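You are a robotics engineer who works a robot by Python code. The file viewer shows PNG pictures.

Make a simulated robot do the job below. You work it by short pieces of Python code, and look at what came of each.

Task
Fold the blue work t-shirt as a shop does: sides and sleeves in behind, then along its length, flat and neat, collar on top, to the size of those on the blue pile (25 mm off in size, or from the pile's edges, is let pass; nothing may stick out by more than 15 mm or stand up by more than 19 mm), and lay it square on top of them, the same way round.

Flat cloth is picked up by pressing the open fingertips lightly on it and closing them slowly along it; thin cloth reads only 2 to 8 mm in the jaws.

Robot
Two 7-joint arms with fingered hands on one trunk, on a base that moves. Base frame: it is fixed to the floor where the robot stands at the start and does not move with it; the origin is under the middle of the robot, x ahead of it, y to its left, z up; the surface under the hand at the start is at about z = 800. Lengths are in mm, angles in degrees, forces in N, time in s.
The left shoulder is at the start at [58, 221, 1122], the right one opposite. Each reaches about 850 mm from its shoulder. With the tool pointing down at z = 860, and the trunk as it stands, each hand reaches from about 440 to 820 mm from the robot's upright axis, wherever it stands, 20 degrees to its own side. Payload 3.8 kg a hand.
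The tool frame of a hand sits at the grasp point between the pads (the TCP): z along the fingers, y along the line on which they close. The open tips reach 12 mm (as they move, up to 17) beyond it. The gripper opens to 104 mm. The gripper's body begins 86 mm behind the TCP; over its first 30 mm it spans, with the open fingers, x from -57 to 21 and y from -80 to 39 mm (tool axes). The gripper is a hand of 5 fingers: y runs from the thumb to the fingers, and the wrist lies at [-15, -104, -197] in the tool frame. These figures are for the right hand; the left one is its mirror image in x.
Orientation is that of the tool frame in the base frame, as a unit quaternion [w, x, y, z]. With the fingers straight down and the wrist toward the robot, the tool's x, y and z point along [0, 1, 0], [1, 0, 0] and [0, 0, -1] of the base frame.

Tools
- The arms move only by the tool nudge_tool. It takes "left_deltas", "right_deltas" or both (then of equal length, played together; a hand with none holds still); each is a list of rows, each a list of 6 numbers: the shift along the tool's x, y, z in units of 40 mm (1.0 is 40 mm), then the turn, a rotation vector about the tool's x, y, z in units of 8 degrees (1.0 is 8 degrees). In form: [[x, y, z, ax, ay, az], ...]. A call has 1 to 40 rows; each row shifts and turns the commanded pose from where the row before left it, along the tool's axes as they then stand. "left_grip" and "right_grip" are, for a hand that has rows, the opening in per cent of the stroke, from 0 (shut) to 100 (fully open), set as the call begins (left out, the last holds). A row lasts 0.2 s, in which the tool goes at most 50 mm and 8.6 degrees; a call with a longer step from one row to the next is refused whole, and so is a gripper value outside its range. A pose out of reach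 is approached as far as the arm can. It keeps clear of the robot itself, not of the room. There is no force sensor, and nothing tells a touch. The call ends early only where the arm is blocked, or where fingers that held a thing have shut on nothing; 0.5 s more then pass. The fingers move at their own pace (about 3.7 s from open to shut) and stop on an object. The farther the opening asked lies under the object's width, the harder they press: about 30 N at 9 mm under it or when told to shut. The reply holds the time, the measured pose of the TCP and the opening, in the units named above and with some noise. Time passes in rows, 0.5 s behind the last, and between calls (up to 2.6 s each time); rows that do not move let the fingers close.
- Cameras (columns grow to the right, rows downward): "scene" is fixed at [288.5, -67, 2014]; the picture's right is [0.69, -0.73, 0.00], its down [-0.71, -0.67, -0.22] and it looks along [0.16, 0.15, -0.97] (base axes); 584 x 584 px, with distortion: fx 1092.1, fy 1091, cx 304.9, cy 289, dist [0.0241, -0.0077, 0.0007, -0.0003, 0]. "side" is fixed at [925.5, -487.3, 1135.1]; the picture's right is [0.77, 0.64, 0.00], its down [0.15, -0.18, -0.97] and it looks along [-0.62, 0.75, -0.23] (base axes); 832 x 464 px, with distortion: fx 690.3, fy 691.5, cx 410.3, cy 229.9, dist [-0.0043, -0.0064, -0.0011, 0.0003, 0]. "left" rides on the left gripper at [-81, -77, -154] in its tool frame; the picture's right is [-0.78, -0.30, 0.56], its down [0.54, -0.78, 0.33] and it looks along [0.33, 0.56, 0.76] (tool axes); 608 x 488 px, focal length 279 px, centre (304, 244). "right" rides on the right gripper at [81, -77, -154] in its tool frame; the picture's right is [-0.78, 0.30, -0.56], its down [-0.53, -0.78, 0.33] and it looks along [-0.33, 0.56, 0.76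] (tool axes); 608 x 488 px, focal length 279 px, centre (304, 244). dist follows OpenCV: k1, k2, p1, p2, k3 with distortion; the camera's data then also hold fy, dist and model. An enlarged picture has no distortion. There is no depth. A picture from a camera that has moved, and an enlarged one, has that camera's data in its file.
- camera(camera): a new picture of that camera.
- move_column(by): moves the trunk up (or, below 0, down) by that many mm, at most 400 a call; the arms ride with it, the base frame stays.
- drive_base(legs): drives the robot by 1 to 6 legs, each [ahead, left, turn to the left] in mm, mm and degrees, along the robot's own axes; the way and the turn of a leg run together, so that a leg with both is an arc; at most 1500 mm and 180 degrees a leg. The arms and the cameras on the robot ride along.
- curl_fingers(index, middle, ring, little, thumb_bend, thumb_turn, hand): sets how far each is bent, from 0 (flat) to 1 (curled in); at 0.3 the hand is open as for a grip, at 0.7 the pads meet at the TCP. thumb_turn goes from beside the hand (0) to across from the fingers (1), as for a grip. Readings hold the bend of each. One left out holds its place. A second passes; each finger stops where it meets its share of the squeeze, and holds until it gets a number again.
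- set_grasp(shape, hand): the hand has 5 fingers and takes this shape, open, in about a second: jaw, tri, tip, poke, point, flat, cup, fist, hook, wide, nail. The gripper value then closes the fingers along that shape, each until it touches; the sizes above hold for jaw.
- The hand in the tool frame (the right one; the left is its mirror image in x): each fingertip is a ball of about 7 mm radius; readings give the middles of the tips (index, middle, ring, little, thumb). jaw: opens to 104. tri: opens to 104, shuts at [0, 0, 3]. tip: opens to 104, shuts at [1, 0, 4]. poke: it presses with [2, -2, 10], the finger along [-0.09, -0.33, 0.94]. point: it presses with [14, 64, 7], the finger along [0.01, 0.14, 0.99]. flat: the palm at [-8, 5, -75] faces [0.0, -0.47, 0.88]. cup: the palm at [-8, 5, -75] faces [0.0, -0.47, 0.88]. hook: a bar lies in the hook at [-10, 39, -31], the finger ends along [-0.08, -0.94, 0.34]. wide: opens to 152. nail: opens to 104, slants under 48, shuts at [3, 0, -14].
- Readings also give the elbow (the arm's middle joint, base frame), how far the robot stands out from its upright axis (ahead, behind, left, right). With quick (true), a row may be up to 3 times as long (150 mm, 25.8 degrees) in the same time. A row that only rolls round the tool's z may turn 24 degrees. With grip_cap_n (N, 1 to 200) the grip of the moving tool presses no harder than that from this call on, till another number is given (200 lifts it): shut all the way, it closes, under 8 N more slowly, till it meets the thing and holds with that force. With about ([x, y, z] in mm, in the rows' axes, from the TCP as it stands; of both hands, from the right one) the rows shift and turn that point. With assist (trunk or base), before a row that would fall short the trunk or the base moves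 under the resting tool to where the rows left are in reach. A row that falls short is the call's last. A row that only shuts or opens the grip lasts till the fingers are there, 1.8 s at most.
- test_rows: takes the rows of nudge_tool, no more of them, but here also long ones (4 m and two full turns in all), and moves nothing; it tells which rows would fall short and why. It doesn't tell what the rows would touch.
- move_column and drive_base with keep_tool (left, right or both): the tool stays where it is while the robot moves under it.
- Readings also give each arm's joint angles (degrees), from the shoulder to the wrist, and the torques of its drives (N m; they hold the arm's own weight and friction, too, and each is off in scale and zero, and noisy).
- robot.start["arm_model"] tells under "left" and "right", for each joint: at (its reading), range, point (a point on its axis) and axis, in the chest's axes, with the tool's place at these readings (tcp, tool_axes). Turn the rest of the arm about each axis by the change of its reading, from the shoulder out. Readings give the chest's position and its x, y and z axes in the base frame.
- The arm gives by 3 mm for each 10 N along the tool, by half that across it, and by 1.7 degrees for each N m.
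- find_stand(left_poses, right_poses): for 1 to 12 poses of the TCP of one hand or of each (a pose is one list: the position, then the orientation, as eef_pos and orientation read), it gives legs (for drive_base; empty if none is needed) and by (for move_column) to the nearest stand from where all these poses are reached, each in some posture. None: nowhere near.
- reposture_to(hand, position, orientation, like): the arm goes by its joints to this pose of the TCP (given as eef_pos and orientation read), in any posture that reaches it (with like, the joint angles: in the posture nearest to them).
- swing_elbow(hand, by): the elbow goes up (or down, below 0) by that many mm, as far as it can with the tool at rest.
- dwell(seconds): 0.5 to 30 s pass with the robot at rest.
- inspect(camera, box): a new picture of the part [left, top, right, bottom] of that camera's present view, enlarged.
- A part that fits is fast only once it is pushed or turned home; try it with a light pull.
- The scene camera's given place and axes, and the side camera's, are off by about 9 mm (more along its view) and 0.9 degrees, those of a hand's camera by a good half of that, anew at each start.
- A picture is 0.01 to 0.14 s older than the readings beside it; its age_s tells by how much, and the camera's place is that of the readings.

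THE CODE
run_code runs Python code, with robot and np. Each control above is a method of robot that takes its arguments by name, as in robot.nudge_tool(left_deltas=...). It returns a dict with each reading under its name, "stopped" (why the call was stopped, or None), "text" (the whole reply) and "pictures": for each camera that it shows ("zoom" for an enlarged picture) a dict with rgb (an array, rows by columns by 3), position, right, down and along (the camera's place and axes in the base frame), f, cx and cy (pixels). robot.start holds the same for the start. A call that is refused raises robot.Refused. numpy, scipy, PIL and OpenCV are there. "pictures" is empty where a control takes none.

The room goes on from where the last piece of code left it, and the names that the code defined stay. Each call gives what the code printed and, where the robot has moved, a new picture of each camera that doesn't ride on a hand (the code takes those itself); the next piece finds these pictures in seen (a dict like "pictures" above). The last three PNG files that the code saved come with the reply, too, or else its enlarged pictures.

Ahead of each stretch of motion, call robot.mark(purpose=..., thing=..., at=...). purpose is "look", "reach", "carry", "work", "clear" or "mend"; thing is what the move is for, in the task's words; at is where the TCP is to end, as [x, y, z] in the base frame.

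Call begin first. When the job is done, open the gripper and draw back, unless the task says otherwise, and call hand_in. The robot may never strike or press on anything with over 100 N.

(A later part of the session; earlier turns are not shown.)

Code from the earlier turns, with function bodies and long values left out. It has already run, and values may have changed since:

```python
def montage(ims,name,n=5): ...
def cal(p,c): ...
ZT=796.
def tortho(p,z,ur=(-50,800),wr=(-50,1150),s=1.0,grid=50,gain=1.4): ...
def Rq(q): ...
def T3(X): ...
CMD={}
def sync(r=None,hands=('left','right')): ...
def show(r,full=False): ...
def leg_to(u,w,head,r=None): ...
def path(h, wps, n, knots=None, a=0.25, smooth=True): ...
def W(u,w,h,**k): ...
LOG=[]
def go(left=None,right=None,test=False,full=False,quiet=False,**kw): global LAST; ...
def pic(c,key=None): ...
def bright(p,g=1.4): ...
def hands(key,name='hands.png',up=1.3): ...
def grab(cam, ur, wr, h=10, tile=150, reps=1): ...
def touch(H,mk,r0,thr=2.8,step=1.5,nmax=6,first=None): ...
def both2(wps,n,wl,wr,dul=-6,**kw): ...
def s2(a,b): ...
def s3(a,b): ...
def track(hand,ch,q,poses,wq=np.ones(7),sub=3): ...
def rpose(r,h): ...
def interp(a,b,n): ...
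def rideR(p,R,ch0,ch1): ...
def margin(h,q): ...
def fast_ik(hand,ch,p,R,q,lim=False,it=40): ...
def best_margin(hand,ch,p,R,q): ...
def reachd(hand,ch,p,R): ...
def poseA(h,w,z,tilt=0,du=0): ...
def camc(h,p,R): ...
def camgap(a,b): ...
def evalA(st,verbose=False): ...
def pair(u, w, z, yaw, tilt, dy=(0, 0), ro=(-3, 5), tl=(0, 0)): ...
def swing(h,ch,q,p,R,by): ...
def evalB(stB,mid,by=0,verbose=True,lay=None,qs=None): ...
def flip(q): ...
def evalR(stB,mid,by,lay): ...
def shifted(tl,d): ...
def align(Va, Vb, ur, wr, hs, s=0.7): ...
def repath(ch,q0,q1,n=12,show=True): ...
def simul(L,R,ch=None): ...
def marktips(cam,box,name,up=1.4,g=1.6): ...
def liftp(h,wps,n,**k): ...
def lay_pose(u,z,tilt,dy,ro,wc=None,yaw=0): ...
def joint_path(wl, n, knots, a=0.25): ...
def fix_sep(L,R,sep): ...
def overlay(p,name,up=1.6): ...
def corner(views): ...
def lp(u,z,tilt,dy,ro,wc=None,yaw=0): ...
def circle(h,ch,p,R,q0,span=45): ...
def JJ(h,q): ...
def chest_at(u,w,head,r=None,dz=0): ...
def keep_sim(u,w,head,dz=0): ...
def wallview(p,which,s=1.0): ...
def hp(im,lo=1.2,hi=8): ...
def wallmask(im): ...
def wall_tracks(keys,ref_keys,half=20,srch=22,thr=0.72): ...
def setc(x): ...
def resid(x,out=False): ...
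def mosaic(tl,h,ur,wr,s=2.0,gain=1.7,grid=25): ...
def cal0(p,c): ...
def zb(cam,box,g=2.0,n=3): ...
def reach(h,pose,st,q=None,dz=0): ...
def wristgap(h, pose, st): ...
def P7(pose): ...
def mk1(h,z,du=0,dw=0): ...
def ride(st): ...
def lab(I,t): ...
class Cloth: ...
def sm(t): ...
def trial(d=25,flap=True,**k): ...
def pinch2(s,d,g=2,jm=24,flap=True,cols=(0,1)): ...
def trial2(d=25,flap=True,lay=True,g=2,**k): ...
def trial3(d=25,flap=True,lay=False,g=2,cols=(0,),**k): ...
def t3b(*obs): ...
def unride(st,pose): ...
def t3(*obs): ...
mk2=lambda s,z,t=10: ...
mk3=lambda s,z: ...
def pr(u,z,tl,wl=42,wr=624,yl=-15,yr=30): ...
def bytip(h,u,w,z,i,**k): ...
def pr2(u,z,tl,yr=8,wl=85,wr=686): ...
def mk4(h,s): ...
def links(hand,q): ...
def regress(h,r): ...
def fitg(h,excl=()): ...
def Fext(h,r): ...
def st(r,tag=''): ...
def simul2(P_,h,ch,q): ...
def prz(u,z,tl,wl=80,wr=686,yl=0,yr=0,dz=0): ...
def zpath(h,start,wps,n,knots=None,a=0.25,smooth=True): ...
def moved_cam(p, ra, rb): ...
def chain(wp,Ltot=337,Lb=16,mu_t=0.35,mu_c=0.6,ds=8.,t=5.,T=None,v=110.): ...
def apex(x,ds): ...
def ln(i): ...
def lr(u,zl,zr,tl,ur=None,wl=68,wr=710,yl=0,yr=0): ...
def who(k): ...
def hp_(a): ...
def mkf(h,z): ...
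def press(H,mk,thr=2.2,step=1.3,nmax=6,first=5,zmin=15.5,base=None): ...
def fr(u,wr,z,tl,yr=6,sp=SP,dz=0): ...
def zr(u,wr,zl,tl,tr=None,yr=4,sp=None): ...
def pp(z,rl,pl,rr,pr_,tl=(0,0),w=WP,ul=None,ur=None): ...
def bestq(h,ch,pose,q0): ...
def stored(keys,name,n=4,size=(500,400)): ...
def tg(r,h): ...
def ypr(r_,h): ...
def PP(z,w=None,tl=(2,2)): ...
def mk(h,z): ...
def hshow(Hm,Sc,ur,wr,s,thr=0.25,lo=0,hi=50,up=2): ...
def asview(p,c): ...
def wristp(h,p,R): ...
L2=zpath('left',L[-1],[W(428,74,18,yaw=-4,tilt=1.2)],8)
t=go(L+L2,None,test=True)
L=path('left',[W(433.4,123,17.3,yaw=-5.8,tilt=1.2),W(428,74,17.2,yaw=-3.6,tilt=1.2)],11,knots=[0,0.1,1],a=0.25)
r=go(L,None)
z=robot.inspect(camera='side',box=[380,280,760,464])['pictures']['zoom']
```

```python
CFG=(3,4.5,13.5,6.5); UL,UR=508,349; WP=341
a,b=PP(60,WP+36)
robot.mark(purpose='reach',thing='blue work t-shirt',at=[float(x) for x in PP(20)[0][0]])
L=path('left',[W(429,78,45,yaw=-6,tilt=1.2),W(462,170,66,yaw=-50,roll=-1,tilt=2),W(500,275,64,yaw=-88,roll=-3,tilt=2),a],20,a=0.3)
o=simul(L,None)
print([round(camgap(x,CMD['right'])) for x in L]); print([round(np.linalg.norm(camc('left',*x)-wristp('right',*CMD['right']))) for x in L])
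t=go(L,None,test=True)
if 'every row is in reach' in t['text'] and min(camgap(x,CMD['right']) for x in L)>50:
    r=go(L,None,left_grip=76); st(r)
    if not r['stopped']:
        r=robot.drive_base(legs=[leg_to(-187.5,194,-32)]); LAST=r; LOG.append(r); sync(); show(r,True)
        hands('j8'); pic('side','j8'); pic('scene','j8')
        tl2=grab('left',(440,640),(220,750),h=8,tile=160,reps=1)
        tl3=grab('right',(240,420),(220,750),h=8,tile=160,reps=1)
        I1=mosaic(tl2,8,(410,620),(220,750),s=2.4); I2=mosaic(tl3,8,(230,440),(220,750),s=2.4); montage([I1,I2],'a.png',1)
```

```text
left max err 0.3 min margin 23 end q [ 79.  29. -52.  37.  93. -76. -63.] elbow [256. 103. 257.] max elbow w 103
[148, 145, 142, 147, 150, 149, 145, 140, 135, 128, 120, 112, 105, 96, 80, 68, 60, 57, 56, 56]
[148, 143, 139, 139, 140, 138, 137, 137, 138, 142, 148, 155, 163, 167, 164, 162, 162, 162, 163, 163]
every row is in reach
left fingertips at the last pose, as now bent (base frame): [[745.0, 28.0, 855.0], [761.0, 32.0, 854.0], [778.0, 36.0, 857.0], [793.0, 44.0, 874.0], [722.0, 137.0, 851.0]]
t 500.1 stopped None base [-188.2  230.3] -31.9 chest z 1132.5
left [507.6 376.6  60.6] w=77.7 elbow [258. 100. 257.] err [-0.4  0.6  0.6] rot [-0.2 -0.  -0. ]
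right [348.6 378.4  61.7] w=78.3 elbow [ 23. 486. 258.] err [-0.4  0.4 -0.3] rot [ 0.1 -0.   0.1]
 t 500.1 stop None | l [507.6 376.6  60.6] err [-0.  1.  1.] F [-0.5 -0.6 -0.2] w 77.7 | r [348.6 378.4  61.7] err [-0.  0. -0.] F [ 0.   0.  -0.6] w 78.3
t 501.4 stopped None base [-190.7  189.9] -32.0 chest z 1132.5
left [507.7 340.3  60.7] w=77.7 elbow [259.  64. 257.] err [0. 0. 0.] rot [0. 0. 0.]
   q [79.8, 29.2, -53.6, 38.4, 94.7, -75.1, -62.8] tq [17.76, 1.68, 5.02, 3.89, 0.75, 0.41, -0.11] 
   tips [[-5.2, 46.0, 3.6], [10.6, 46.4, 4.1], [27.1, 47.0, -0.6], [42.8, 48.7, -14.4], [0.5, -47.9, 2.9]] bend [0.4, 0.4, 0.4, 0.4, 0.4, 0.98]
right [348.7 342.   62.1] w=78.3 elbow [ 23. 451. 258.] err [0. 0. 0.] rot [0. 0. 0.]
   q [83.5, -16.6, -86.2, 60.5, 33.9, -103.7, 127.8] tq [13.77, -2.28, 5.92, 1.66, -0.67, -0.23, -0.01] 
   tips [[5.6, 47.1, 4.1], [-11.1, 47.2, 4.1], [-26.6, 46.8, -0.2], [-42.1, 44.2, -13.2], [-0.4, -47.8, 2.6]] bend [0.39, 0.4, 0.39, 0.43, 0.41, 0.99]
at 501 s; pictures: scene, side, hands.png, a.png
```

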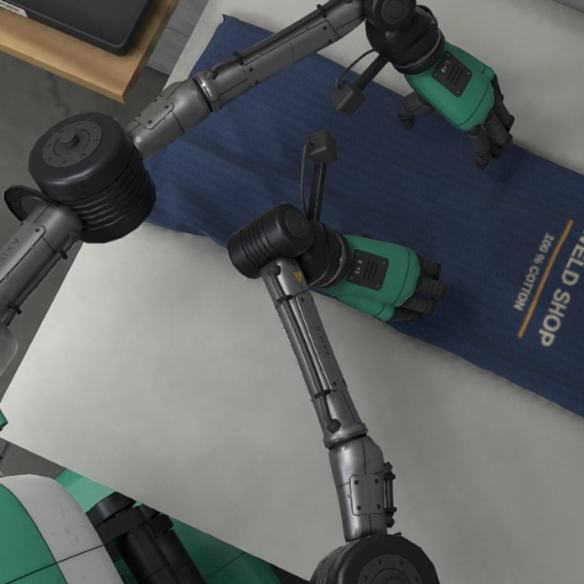

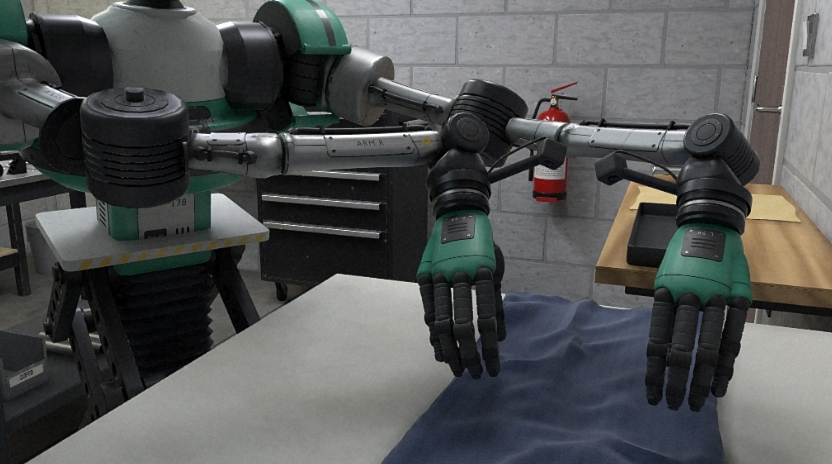

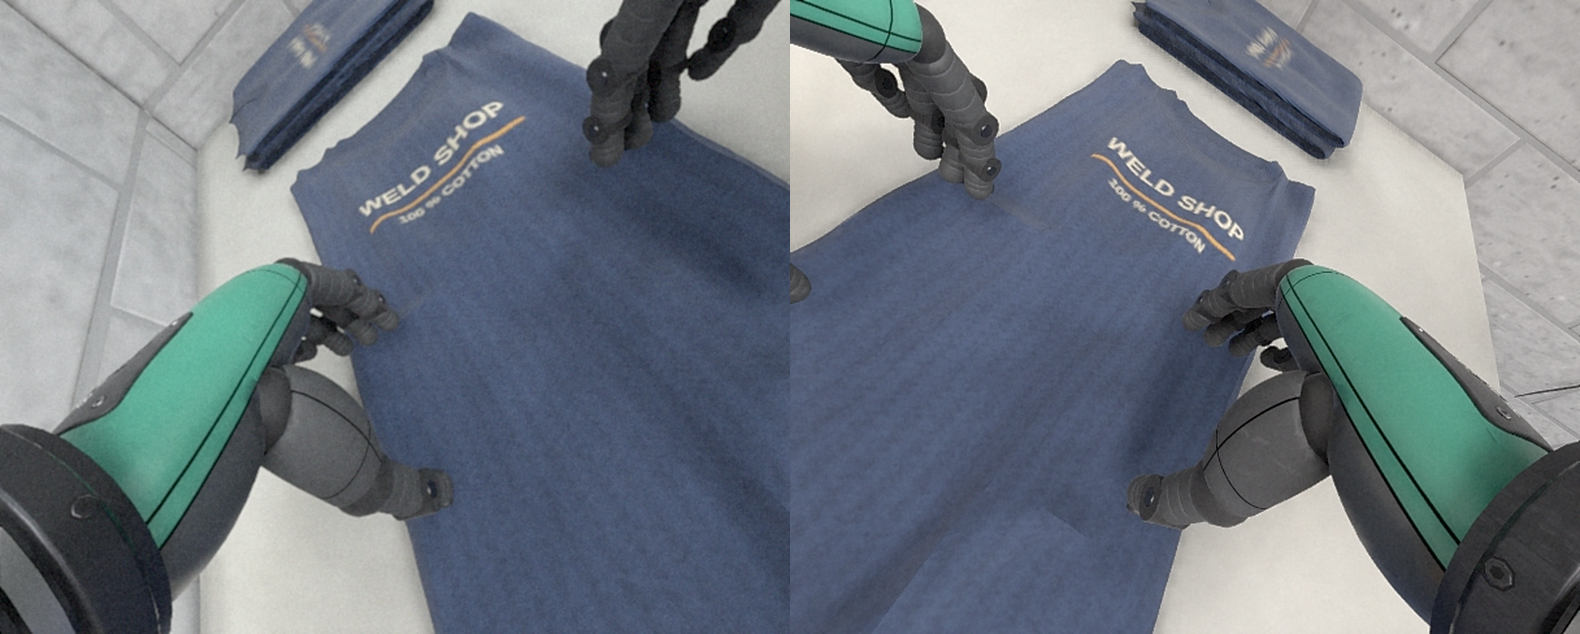

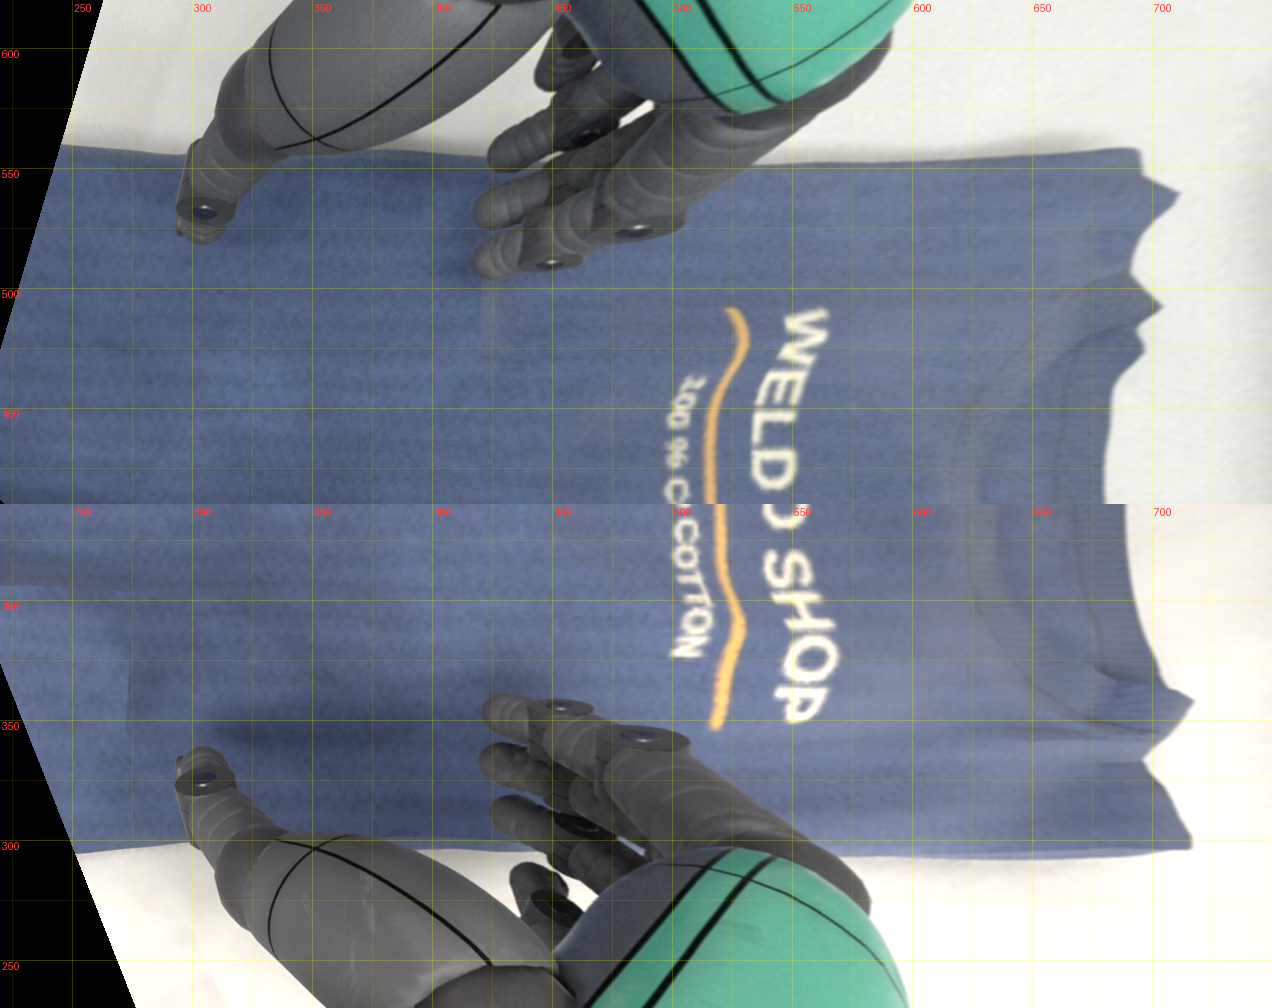

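```python
UL,UR=507,348; WP=342
def PP(z,w=None,tl=(2,2)):
    w=WP if w is None else w
    a,_=pp(z,*CFG,tl=tl,w=w+0.5); _,b=pp(z,*CFG,tl=tl,w=w-0.5); return a,b
def tiph(r,h):
    p=np.array(r[h+'_eef_pos']); R=Rq(r[h+'_orientation']); return [round(float((p+R@np.array(t))[2]-ZT-7),1) for t in r[h+'_fingertips']]
for i in range(len(LOG)):
    if LOG[i]['t'] in (471.7,475.9) or i in (36,37,38): print(i,LOG[i]['t'],tiph(LOG[i],'left'),tiph(LOG[i],'right'))
base={h:Fext(h,LAST)[2] for h in ('left','right')}
H={'left':20.0,'right':20.3}
r=press(H,mk,thr=2.6,step=1.1,nmax=4,first=6,zmin=16.5,base=base)
print(H,base); show(r,True); print(tiph(r,'left'),tiph(r,'right'))
```

```text
36 88.6 [10.3, 9.3, 12.9, 25.5, 9.5] [10.0, 7.6, 11.2, 21.7, 9.7]
37 90.5 [9.8, 8.6, 11.6, 22.9, 10.9] [9.0, 8.9, 8.8, 20.7, 10.2]
38 92.1 [11.1, 9.8, 13.0, 24.8, 13.4] [8.9, 8.3, 9.2, 21.4, 11.7]
178 471.7 [11.1, 10.0, 12.0, 22.6, 8.7] [12.9, 8.3, 7.8, 19.7, 9.2]
179 475.9 [10.7, 9.7, 11.3, 22.6, 15.8] [12.3, 9.8, 7.2, 16.5, 10.3]
0 | left cmd 20.0 [506.4 344.5  20.8] F [-0.7 -0.6  1.3] w 77.8 | right cmd 20.3 [347.9 343.7  20.9] F [0.8 0.6 0.7] w 78.4
1 | left cmd 18.9 [505.7 344.1  20. ] F [-0.7 -0.7  2.3] w 77.3 | right cmd 19.2 [347.6 342.5  21.2] F [-0.  -0.7  3.7] w 75.2
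2 | left cmd 17.8 [506.4 344.4  20. ] F [-0.6 -0.8  3.5] w 80.6 | right cmd 19.2 [347.6 344.   20.5] F [0.7 0.7 2.5] w 66.9
{'left': 17.799999999999997, 'right': 19.2} {'left': np.float64(-0.0), 'right': np.float64(-0.1)}
t 504.7 stopped None base [-190.7  190.3] -32.1 chest z 1132.9
left [506.4 344.4  20. ] w=80.6 elbow [253.  80. 246.] err [-0.6  1.9  2.2] rot [ 0.3  0.1 -0. ]
   q [77.7, 26.0, -53.1, 32.5, 93.9, -72.4, -67.4] tq [16.06, 1.7, 3.33, 3.3, 0.33, 0.3, -0.1] 
   tips [[-5.2, 46.0, 3.6], [10.6, 46.4, 4.1], [27.1, 47.0, -0.6], [42.8, 48.7, -14.4], [0.0, -47.0, 3.7]] bend [0.4, 0.4, 0.4, 0.4, 0.38, 0.98]
right [347.6 344.   20.5] w=66.9 elbow [ 19. 444. 243.] err [-0.4  2.5  1.3] rot [0.1 0.1 0.2]
   q [80.5, -17.5, -90.1, 57.0, 33.4, -99.3, 129.9] tq [11.41, -3.21, 4.93, 1.96, -0.22, -0.15, -0.06] 
   tips [[5.3, 40.3, 4.2], [-11.0, 40.3, 3.6], [-27.4, 35.8, 0.3], [-42.8, 36.2, -11.8], [1.2, -39.5, 3.3]] bend [0.45, 0.44, 0.49, 0.49, 0.44, 0.99]
[11.0, 9.8, 13.6, 26.7, 7.9] [12.0, 8.7, 7.9, 16.1, 9.3]
at 505 s; pictures: scene, side
```

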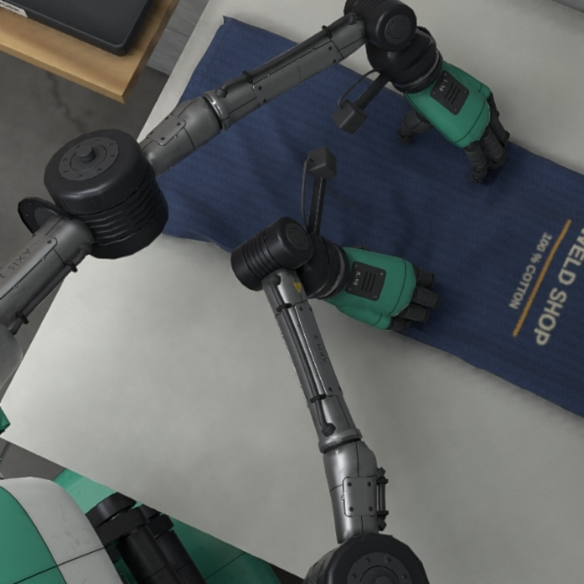

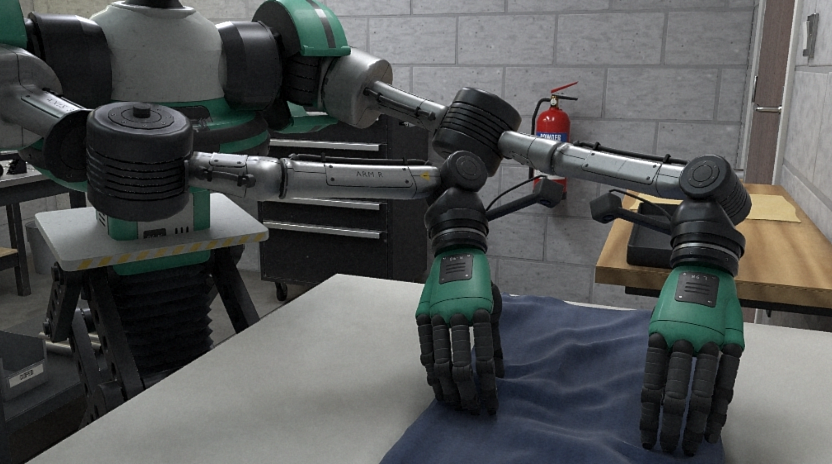

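```python
robot.mark(purpose='work',thing='blue work t-shirt',at=[float(x) for x in PP(20,WP+4)[1][0]])
tlL=[1.3,1.3,1.5,1.8,2.2,2.7,3.2]; tlR=[2,2,2.1,2.3,2.5,2.8,3.1]
L=[PP(17.6,WP+2*i/6,tl=(tlL[i],0))[0] for i in range(7)]; R=[PP(18.6,WP+2*i/6,tl=(0,tlR[i]))[1] for i in range(7)]
r=go(L,R,left_grip=36,right_grip=36,full=True); st(r); print(tiph(r,'left'),tiph(r,'right'))
hands('j9')
z=robot.inspect(camera='side',box=[380,280,760,464])['pictures']['zoom']; bright(z,1.8).save('a.png')
z=robot.inspect(camera='scene',box=[300,80,584,364])['pictures']['zoom']; bright(z,1.8).save('b.png')
```

```text
t 506.6 stopped None base [-190.7  190.3] -32.1 chest z 1132.9
left [506.3 347.   18.7] w=22.5 elbow [253.  78. 243.] err [-0.7  2.5  1.1] rot [-0.1  0.2 -0. ]
   q [76.9, 26.1, -52.1, 32.6, 94.8, -71.9, -68.3] tq [16.4, 2.57, 3.78, 3.35, 0.34, 0.21, -0.06] 
   tips [[-6.0, 13.8, 2.5], [10.8, 15.6, 3.5], [26.3, 15.4, 1.0], [42.5, 16.3, -11.9], [-1.2, -11.1, 1.4]] bend [0.66, 0.64, 0.64, 0.65, 0.62, 1.0]
right [347.6 346.5  20.8] w=17.4 elbow [ 20. 443. 244.] err [-0.4  3.   2.2] rot [-0.2 -0.1  0. ]
   q [80.7, -17.7, -90.7, 56.8, 32.8, -99.7, 129.7] tq [10.42, -3.43, 4.75, 1.98, 0.06, 0.09, 0.01] 
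   tips [[6.0, 14.0, 4.2], [-11.4, 14.2, 3.1], [-28.2, 10.3, -0.7], [-43.3, 11.9, -12.2], [0.8, -13.8, 1.8]] bend [0.65, 0.65, 0.67, 0.68, 0.63, 1.0]
 t 506.6 stop None | l [506.3 347.   18.7] err [-1.  2.  1.] F [-0.4  0.4  1.9] w 22.5 | r [347.6 346.5  20.8] err [-0.  3.  2.] F [0.2 1.5 4.5] w 17.4
[10.3, 8.6, 10.3, 22.4, 9.7] [11.9, 9.0, 8.5, 16.3, 11.5]
at 508 s; pictures: scene, side, hands.png, a.png, b.png
```

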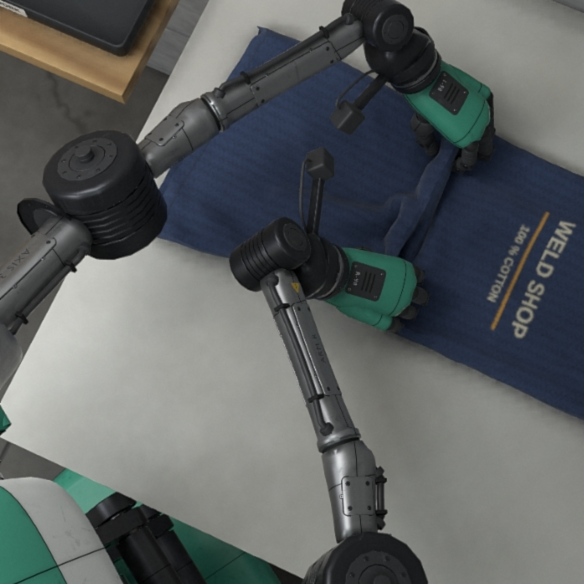

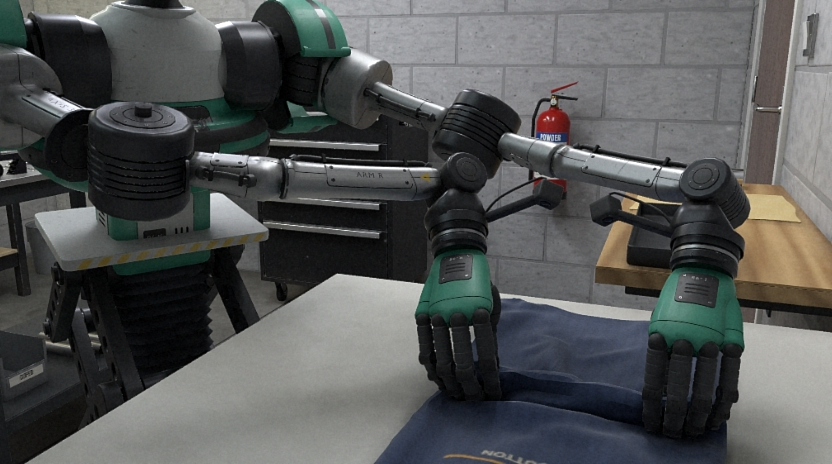

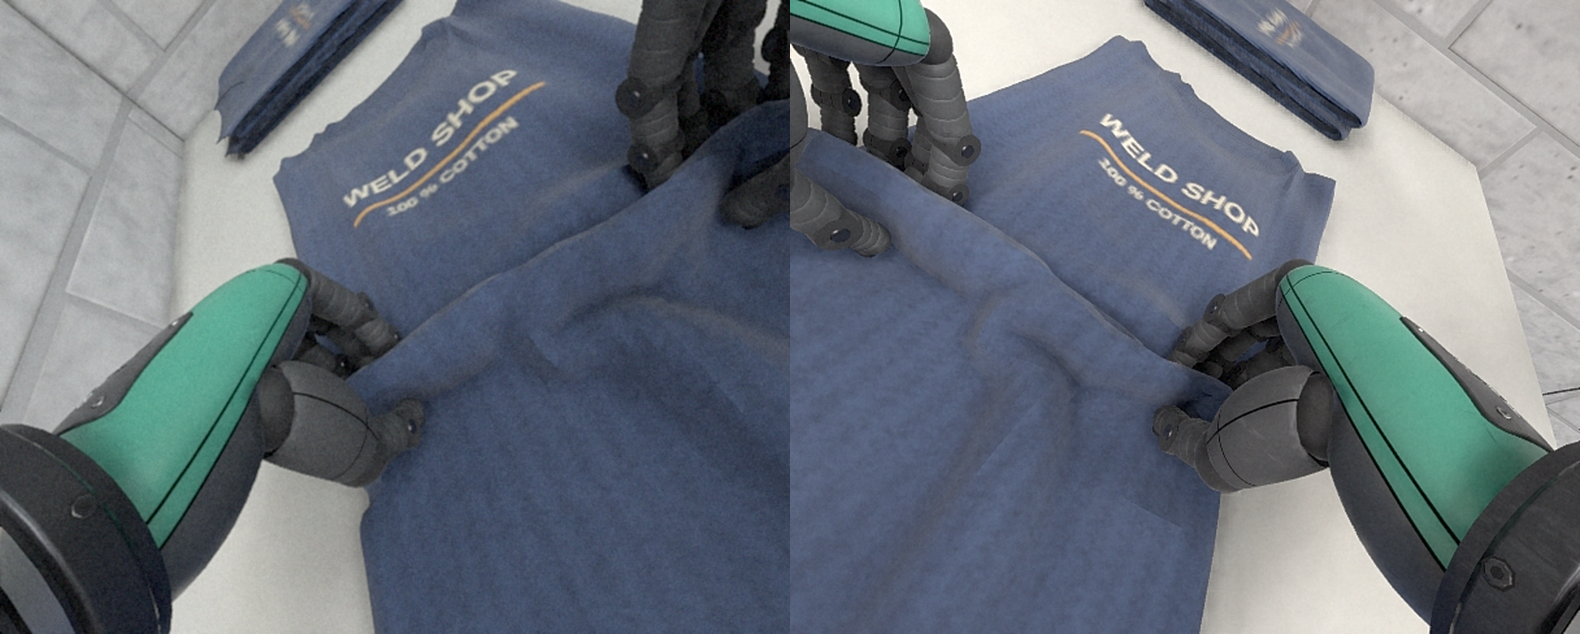

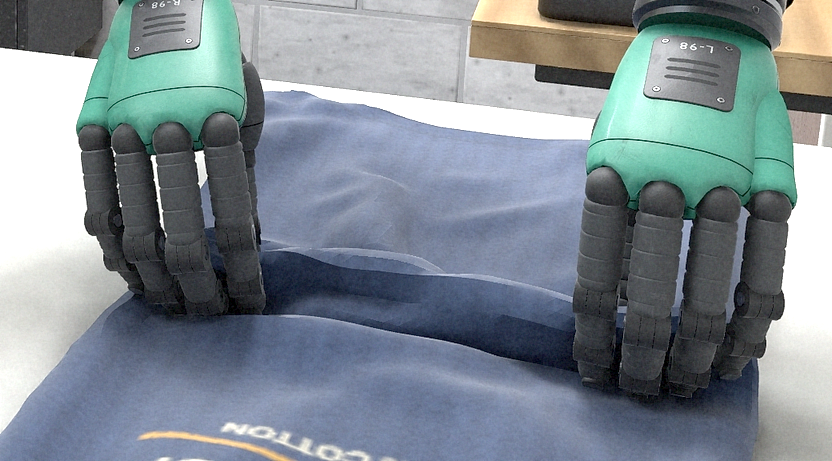

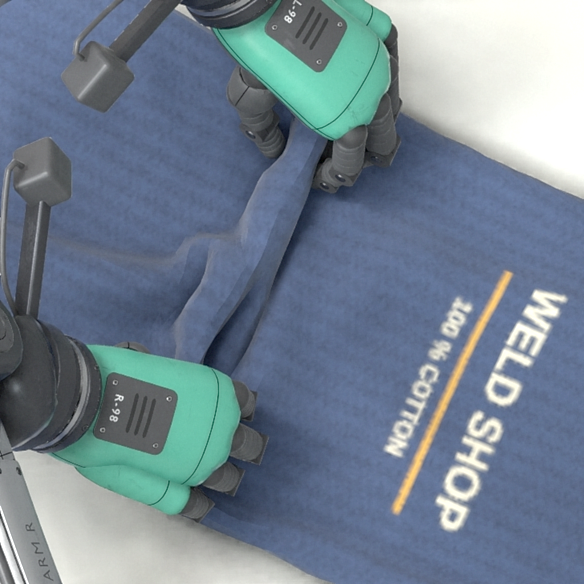

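```python
tlL=[4,4.8,5.5,5.5,5.5,5.5,5.5]; tlR=[4,5,5.5,5.5,5.5,5.5,5.5]
L=[PP(17.6,WP+2,tl=(tlL[i],0))[0] for i in range(7)]; R=[PP(18.8,WP+2,tl=(0,tlR[i]))[1] for i in range(7)]
r=go(L,R,left_grip=0,right_grip=0,full=True); st(r); print(tiph(r,'left'),tiph(r,'right')); print(tg(r,'left'),tg(r,'right'))
hands('k1')
_,I1=zb('left',[230,230,400,400],g=2.2); _,I2=zb('right',[0,90,170,260],g=2.0)
_,I3=zb('right',[240,230,410,400],g=2.0); _,I4=zb('left',[470,50,608,210],g=2.2)
montage([I1,I2,I3,I4],'a.png',2)
tortho(cal(pic('scene','k1'),'scene'),ZT+8,ur=(200,660),wr=(-20,680),s=1.8).save('c.png')
```

```text
t 509.6 stopped None base [-190.7  190.3] -32.1 chest z 1132.9
left [506.4 346.2  20.2] w=2.5 elbow [252.  74. 240.] err [-0.6  1.7  2.6] rot [ 0.1  0.  -0. ]
   q [76.0, 26.8, -50.7, 33.1, 96.1, -71.7, -69.5] tq [15.7, 2.24, 3.3, 3.34, 0.07, 0.42, -0.08] 
   tips [[-4.5, 9.9, 4.0], [11.7, 8.2, 3.7], [28.2, 4.8, 1.1], [43.2, 3.5, -12.5], [-0.9, -9.4, 2.4]] bend [0.67, 0.7, 0.7, 0.71, 0.67, 1.0]
right [347.3 346.2  20.5] w=4.2 elbow [ 20. 437. 243.] err [-0.7  2.7  1.7] rot [-0.   0.1 -0.2]
   q [80.6, -18.8, -92.1, 55.9, 31.6, -100.3, 129.9] tq [11.54, -2.81, 5.23, 1.8, -0.19, -0.07, -0.04] 
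   tips [[8.1, 12.0, 4.3], [-11.1, 9.3, 3.3], [-26.9, 1.8, -2.1], [-42.4, 6.6, -12.1], [3.3, -3.4, -0.4]] bend [0.66, 0.69, 0.72, 0.71, 0.69, 1.0]
 t 509.6 stop None | l [506.4 346.2  20.2] err [-1.  2.  3.] F [-1.5 -0.6  4.2] w 2.5 | r [347.3 346.2  20.5] err [-1.  3.  2.] F [0.3 0.7 2.8] w 4.2
[10.4, 9.7, 11.1, 23.7, 10.0] [12.4, 8.6, 9.4, 15.9, 14.3]
([19.7, 21.7, 32.4], 19.3, 17.6) ([16.8, 19.6, 30.7], 15.4, 12.7)
at 510 s; pictures: scene, side, hands.png, a.png, c.png
```

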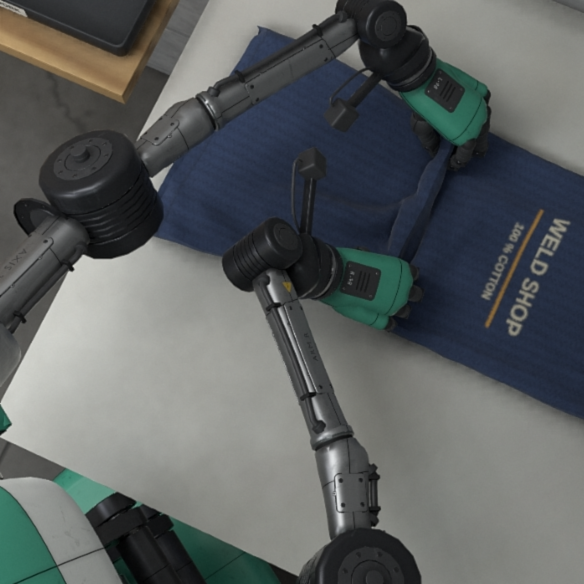

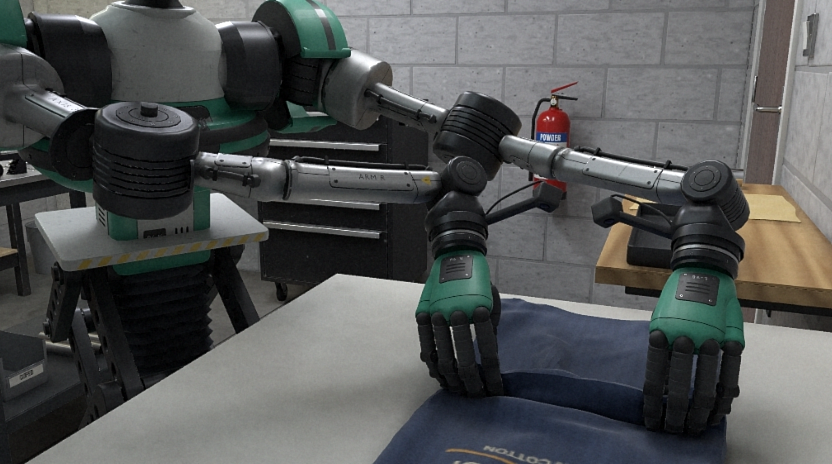

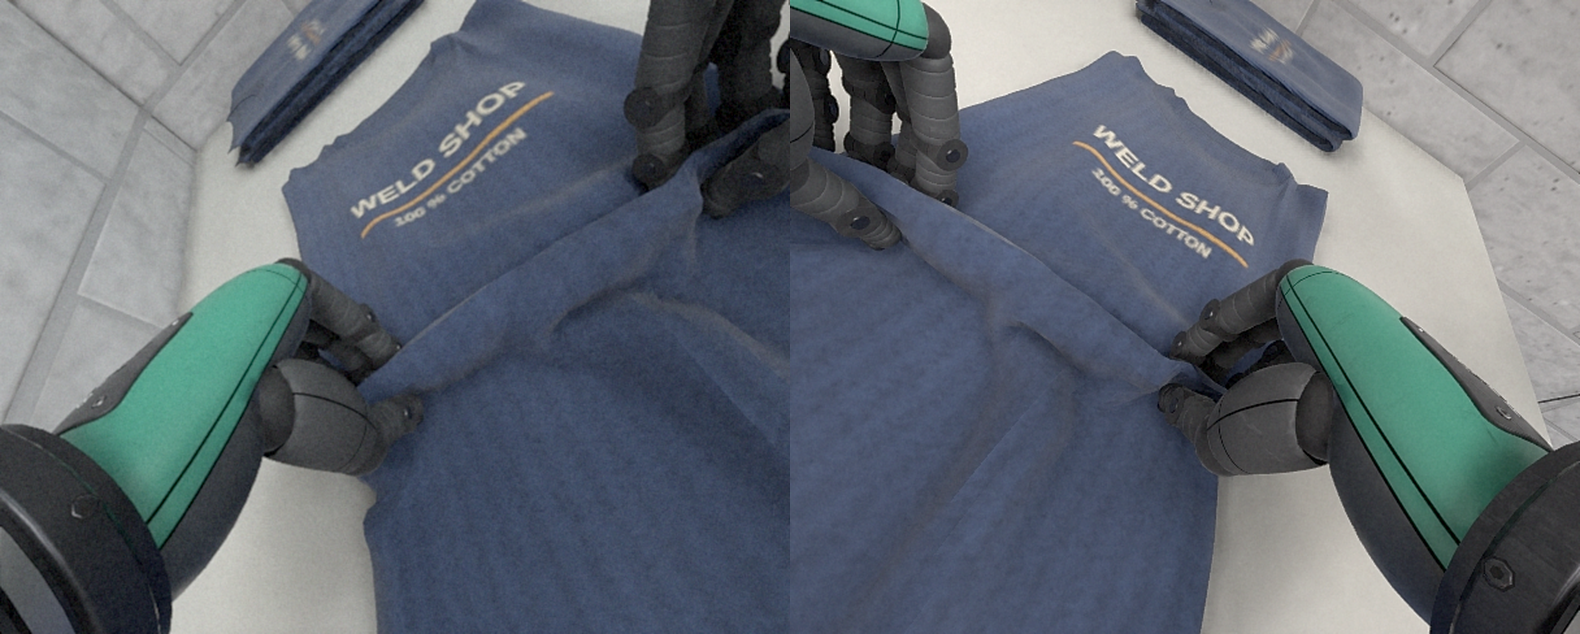

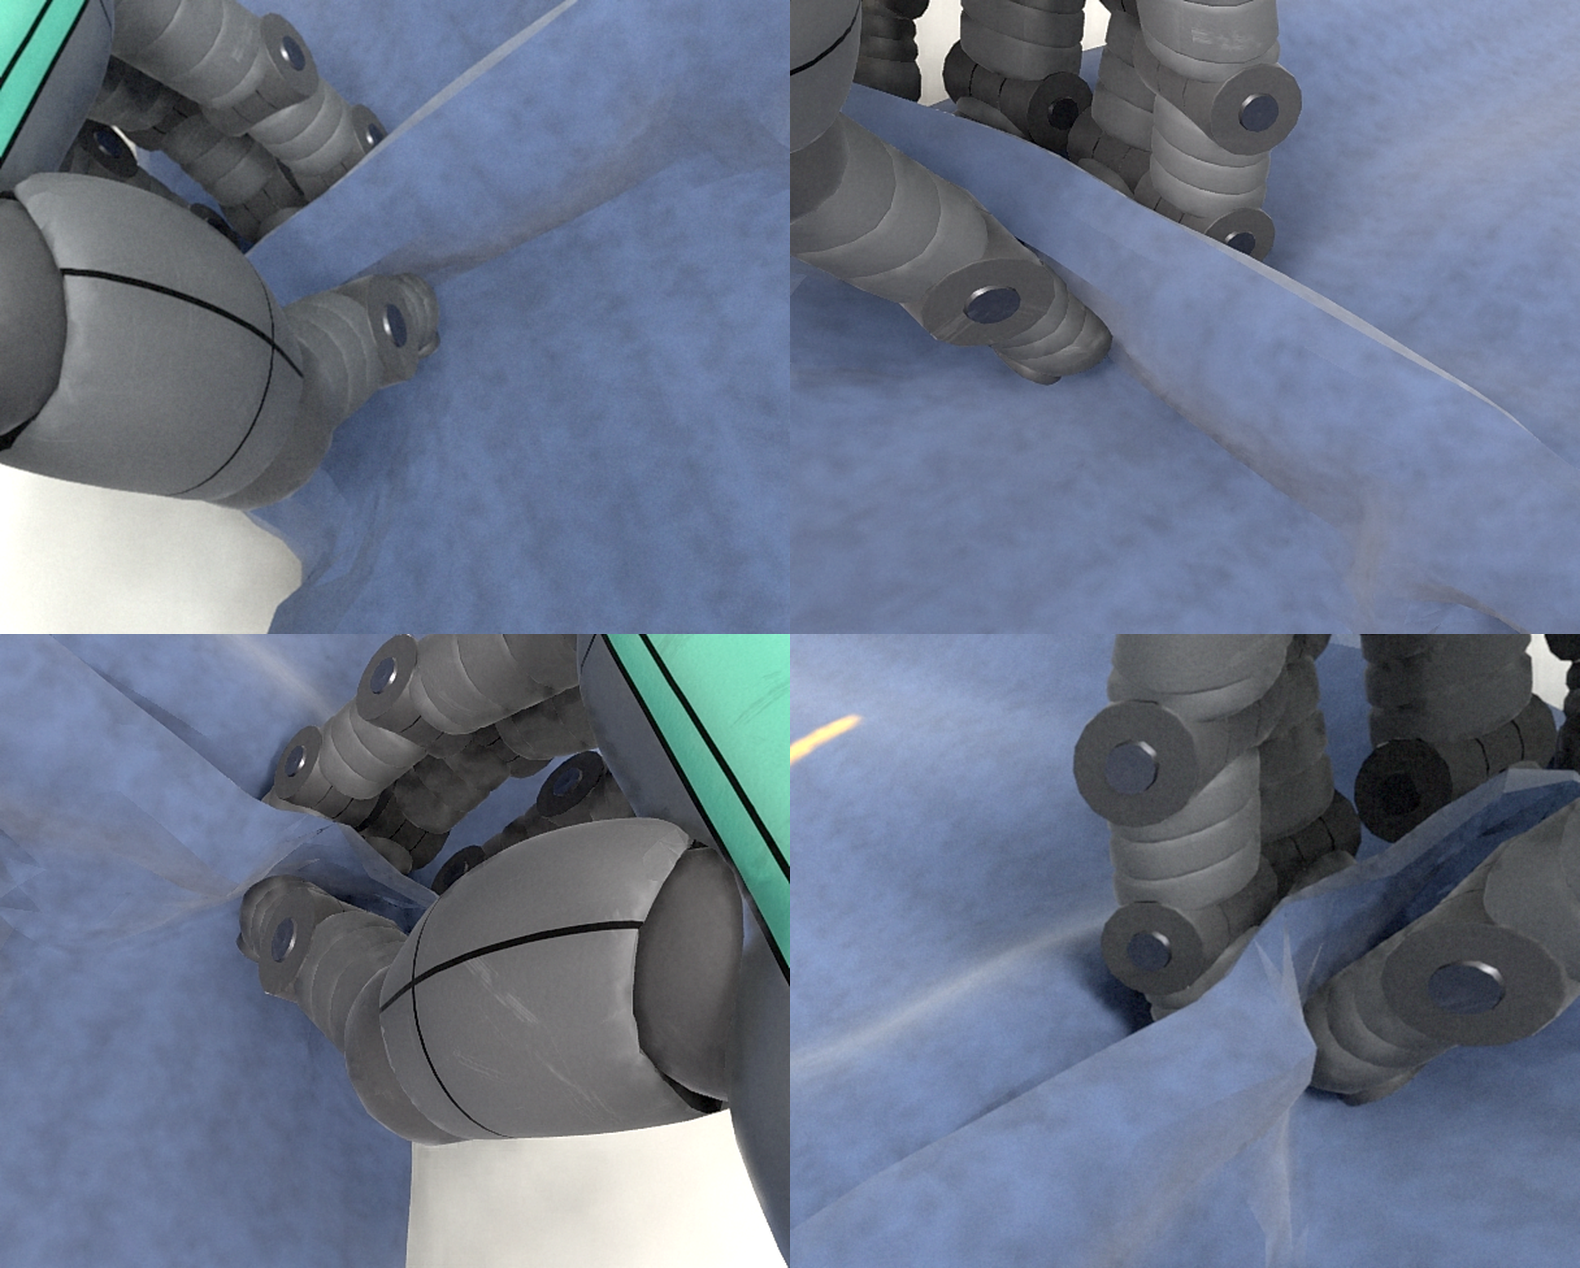

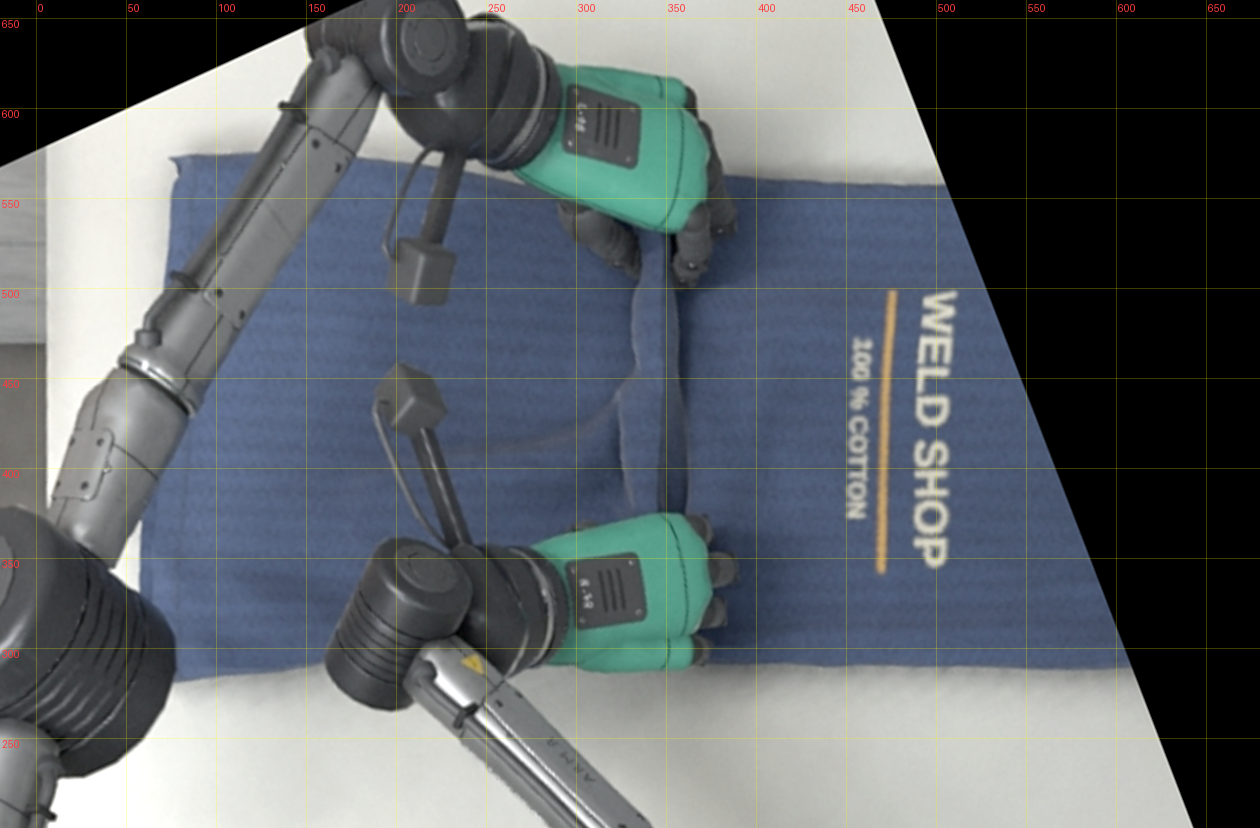

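```python
_,I1=zb('side',[400,340,540,418],g=2.6,n=5); _,I2=zb('scene',[340,200,450,310],g=2.4,n=5)
_,I3=zb('left',[440,90,608,225],g=2.4,n=5); _,I4=zb('right',[270,250,370,350],g=2.4,n=5)
montage([I1,I2,I3,I4],'a.png',2)
for i in range(len(LOG)-4,len(LOG)): print(LOG[i]['t'],LOG[i]['right_bend'],LOG[i]['left_bend'])
print(T3(np.array([288.5,-67,2014])))
```

```text
503.9 [0.44, 0.42, 0.44, 0.46, 0.41, 0.99] [0.4, 0.4, 0.4, 0.4, 0.4, 0.99]
504.7 [0.45, 0.44, 0.49, 0.49, 0.44, 0.99] [0.4, 0.4, 0.4, 0.4, 0.38, 0.98]
506.6 [0.65, 0.65, 0.67, 0.68, 0.63, 1.0] [0.66, 0.64, 0.64, 0.65, 0.62, 1.0]
509.6 [0.66, 0.69, 0.72, 0.71, 0.69, 1.0] [0.67, 0.7, 0.7, 0.71, 0.67, 1.0]
[  34.1  375.6 1218. ]
at 510 s; pictures: a.png
```

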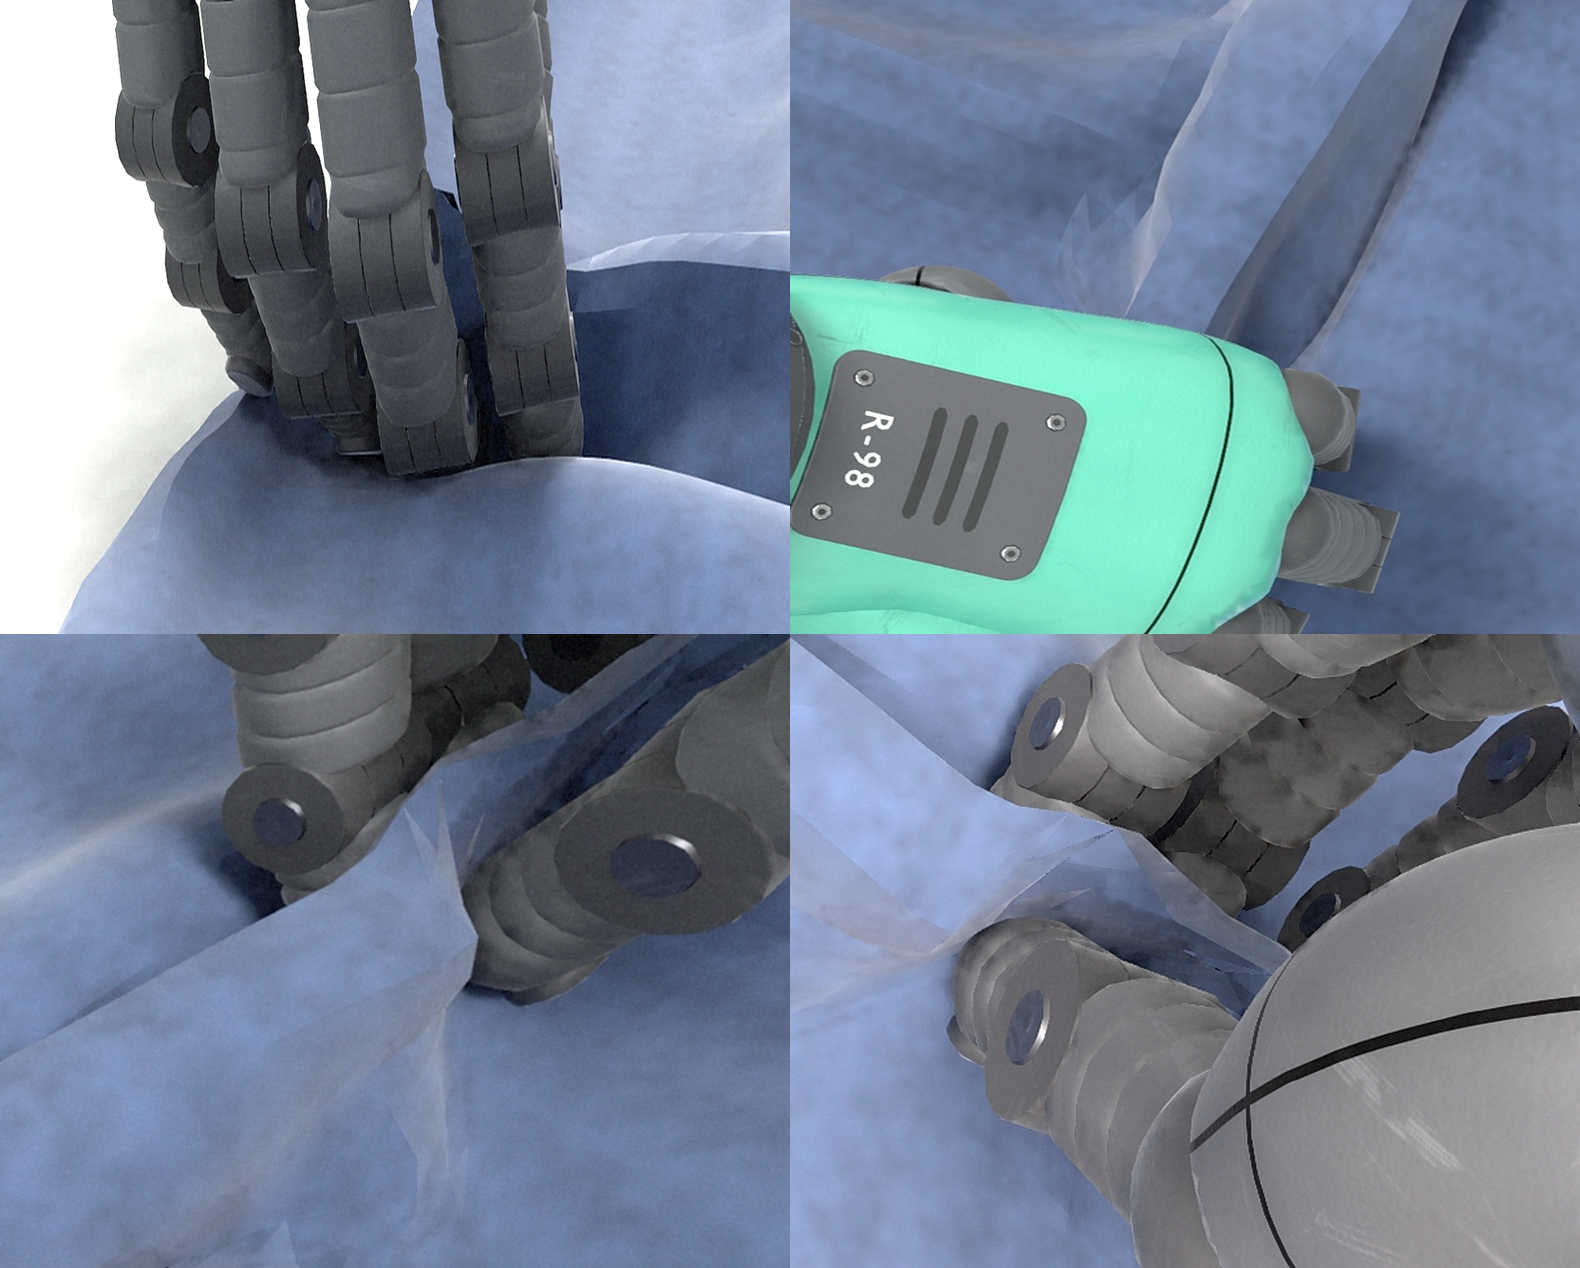

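```python
def PR(z,u,tl,w=343.5,ro=13.5,yw=-83.5): return W(u,w,z,yaw=yw,roll=ro,tilt=tl)
robot.mark(purpose='mend',thing='blue work t-shirt',at=[float(x) for x in PR(19,343,6)[0]])
R=[PR(21.5,348,5.5),PR(23,348,5.5),PR(23.5,347,5.5),PR(23.5,345,5.7),PR(23,343,6),PR(21,343,6),PR(19.6,343,6)]
r=go(None,R,right_grip=36,full=True); st(r); print(tiph(r,'left'),tiph(r,'right')); print(tg(r,'left'),tg(r,'right'))
def look_r(name='a.png'):
    _,I1=zb('side',[400,340,540,418],g=2.6,n=3); _,I2=zb('scene',[340,200,450,310],g=2.4,n=3)
    _,I3=zb('left',[440,70,608,205],g=2.4,n=3); _,I4=zb('right',[250,235,400,385],g=2.4,n=3)
    montage([I1,I2,I3,I4],name,2)
look_r()
```

```text
t 511.8 stopped None base [-190.7  190.3] -32.1 chest z 1133.0
left [506.6 346.3  20.5] w=0.7 elbow [252.  74. 240.] err [-0.4  1.8  2.9] rot [ 0.1  0.  -0. ]
   q [76.1, 26.7, -50.7, 33.1, 96.1, -71.7, -69.5] tq [15.27, 2.02, 3.15, 2.89, 0.08, 0.19, -0.1] 
   tips [[-6.0, 8.9, 4.5], [12.6, 6.6, 2.8], [29.4, 2.5, -0.3], [43.1, 2.4, -12.6], [-0.9, -9.4, 2.4]] bend [0.67, 0.7, 0.71, 0.72, 0.67, 1.0]
right [342.9 344.8  21.6] w=38.1 elbow [ 20. 441. 242.] err [-0.1  1.3  2. ] rot [ 0.1  0.4 -0.1]
   q [80.4, -18.0, -92.1, 58.1, 31.2, -101.4, 130.8] tq [11.34, -1.75, 4.98, 1.35, -0.38, -0.23, -0.06] 
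   tips [[6.2, 26.0, 4.1], [-11.6, 25.4, 4.1], [-26.7, 26.6, 0.1], [-42.9, 28.1, -11.7], [1.0, -26.5, 3.1]] bend [0.55, 0.56, 0.55, 0.56, 0.55, 1.0]
 t 511.8 stop None | l [506.6 346.3  20.5] err [-0.  2.  3.] F [-0.4  0.1  4.5] w 0.7 | r [342.9 344.8  21.6] err [-0.  1.  2.] F [-0.1 -0.9  3.2] w 38.1
[10.2, 10.7, 12.5, 24.0, 10.3] [14.8, 10.5, 10.9, 18.5, 9.1]
([19.1, 20.9, 32.7], 18.3, 16.0) ([52.8, 53.4, 60.0], 52.5, 51.9)
at 512 s; pictures: scene, side, a.png
```

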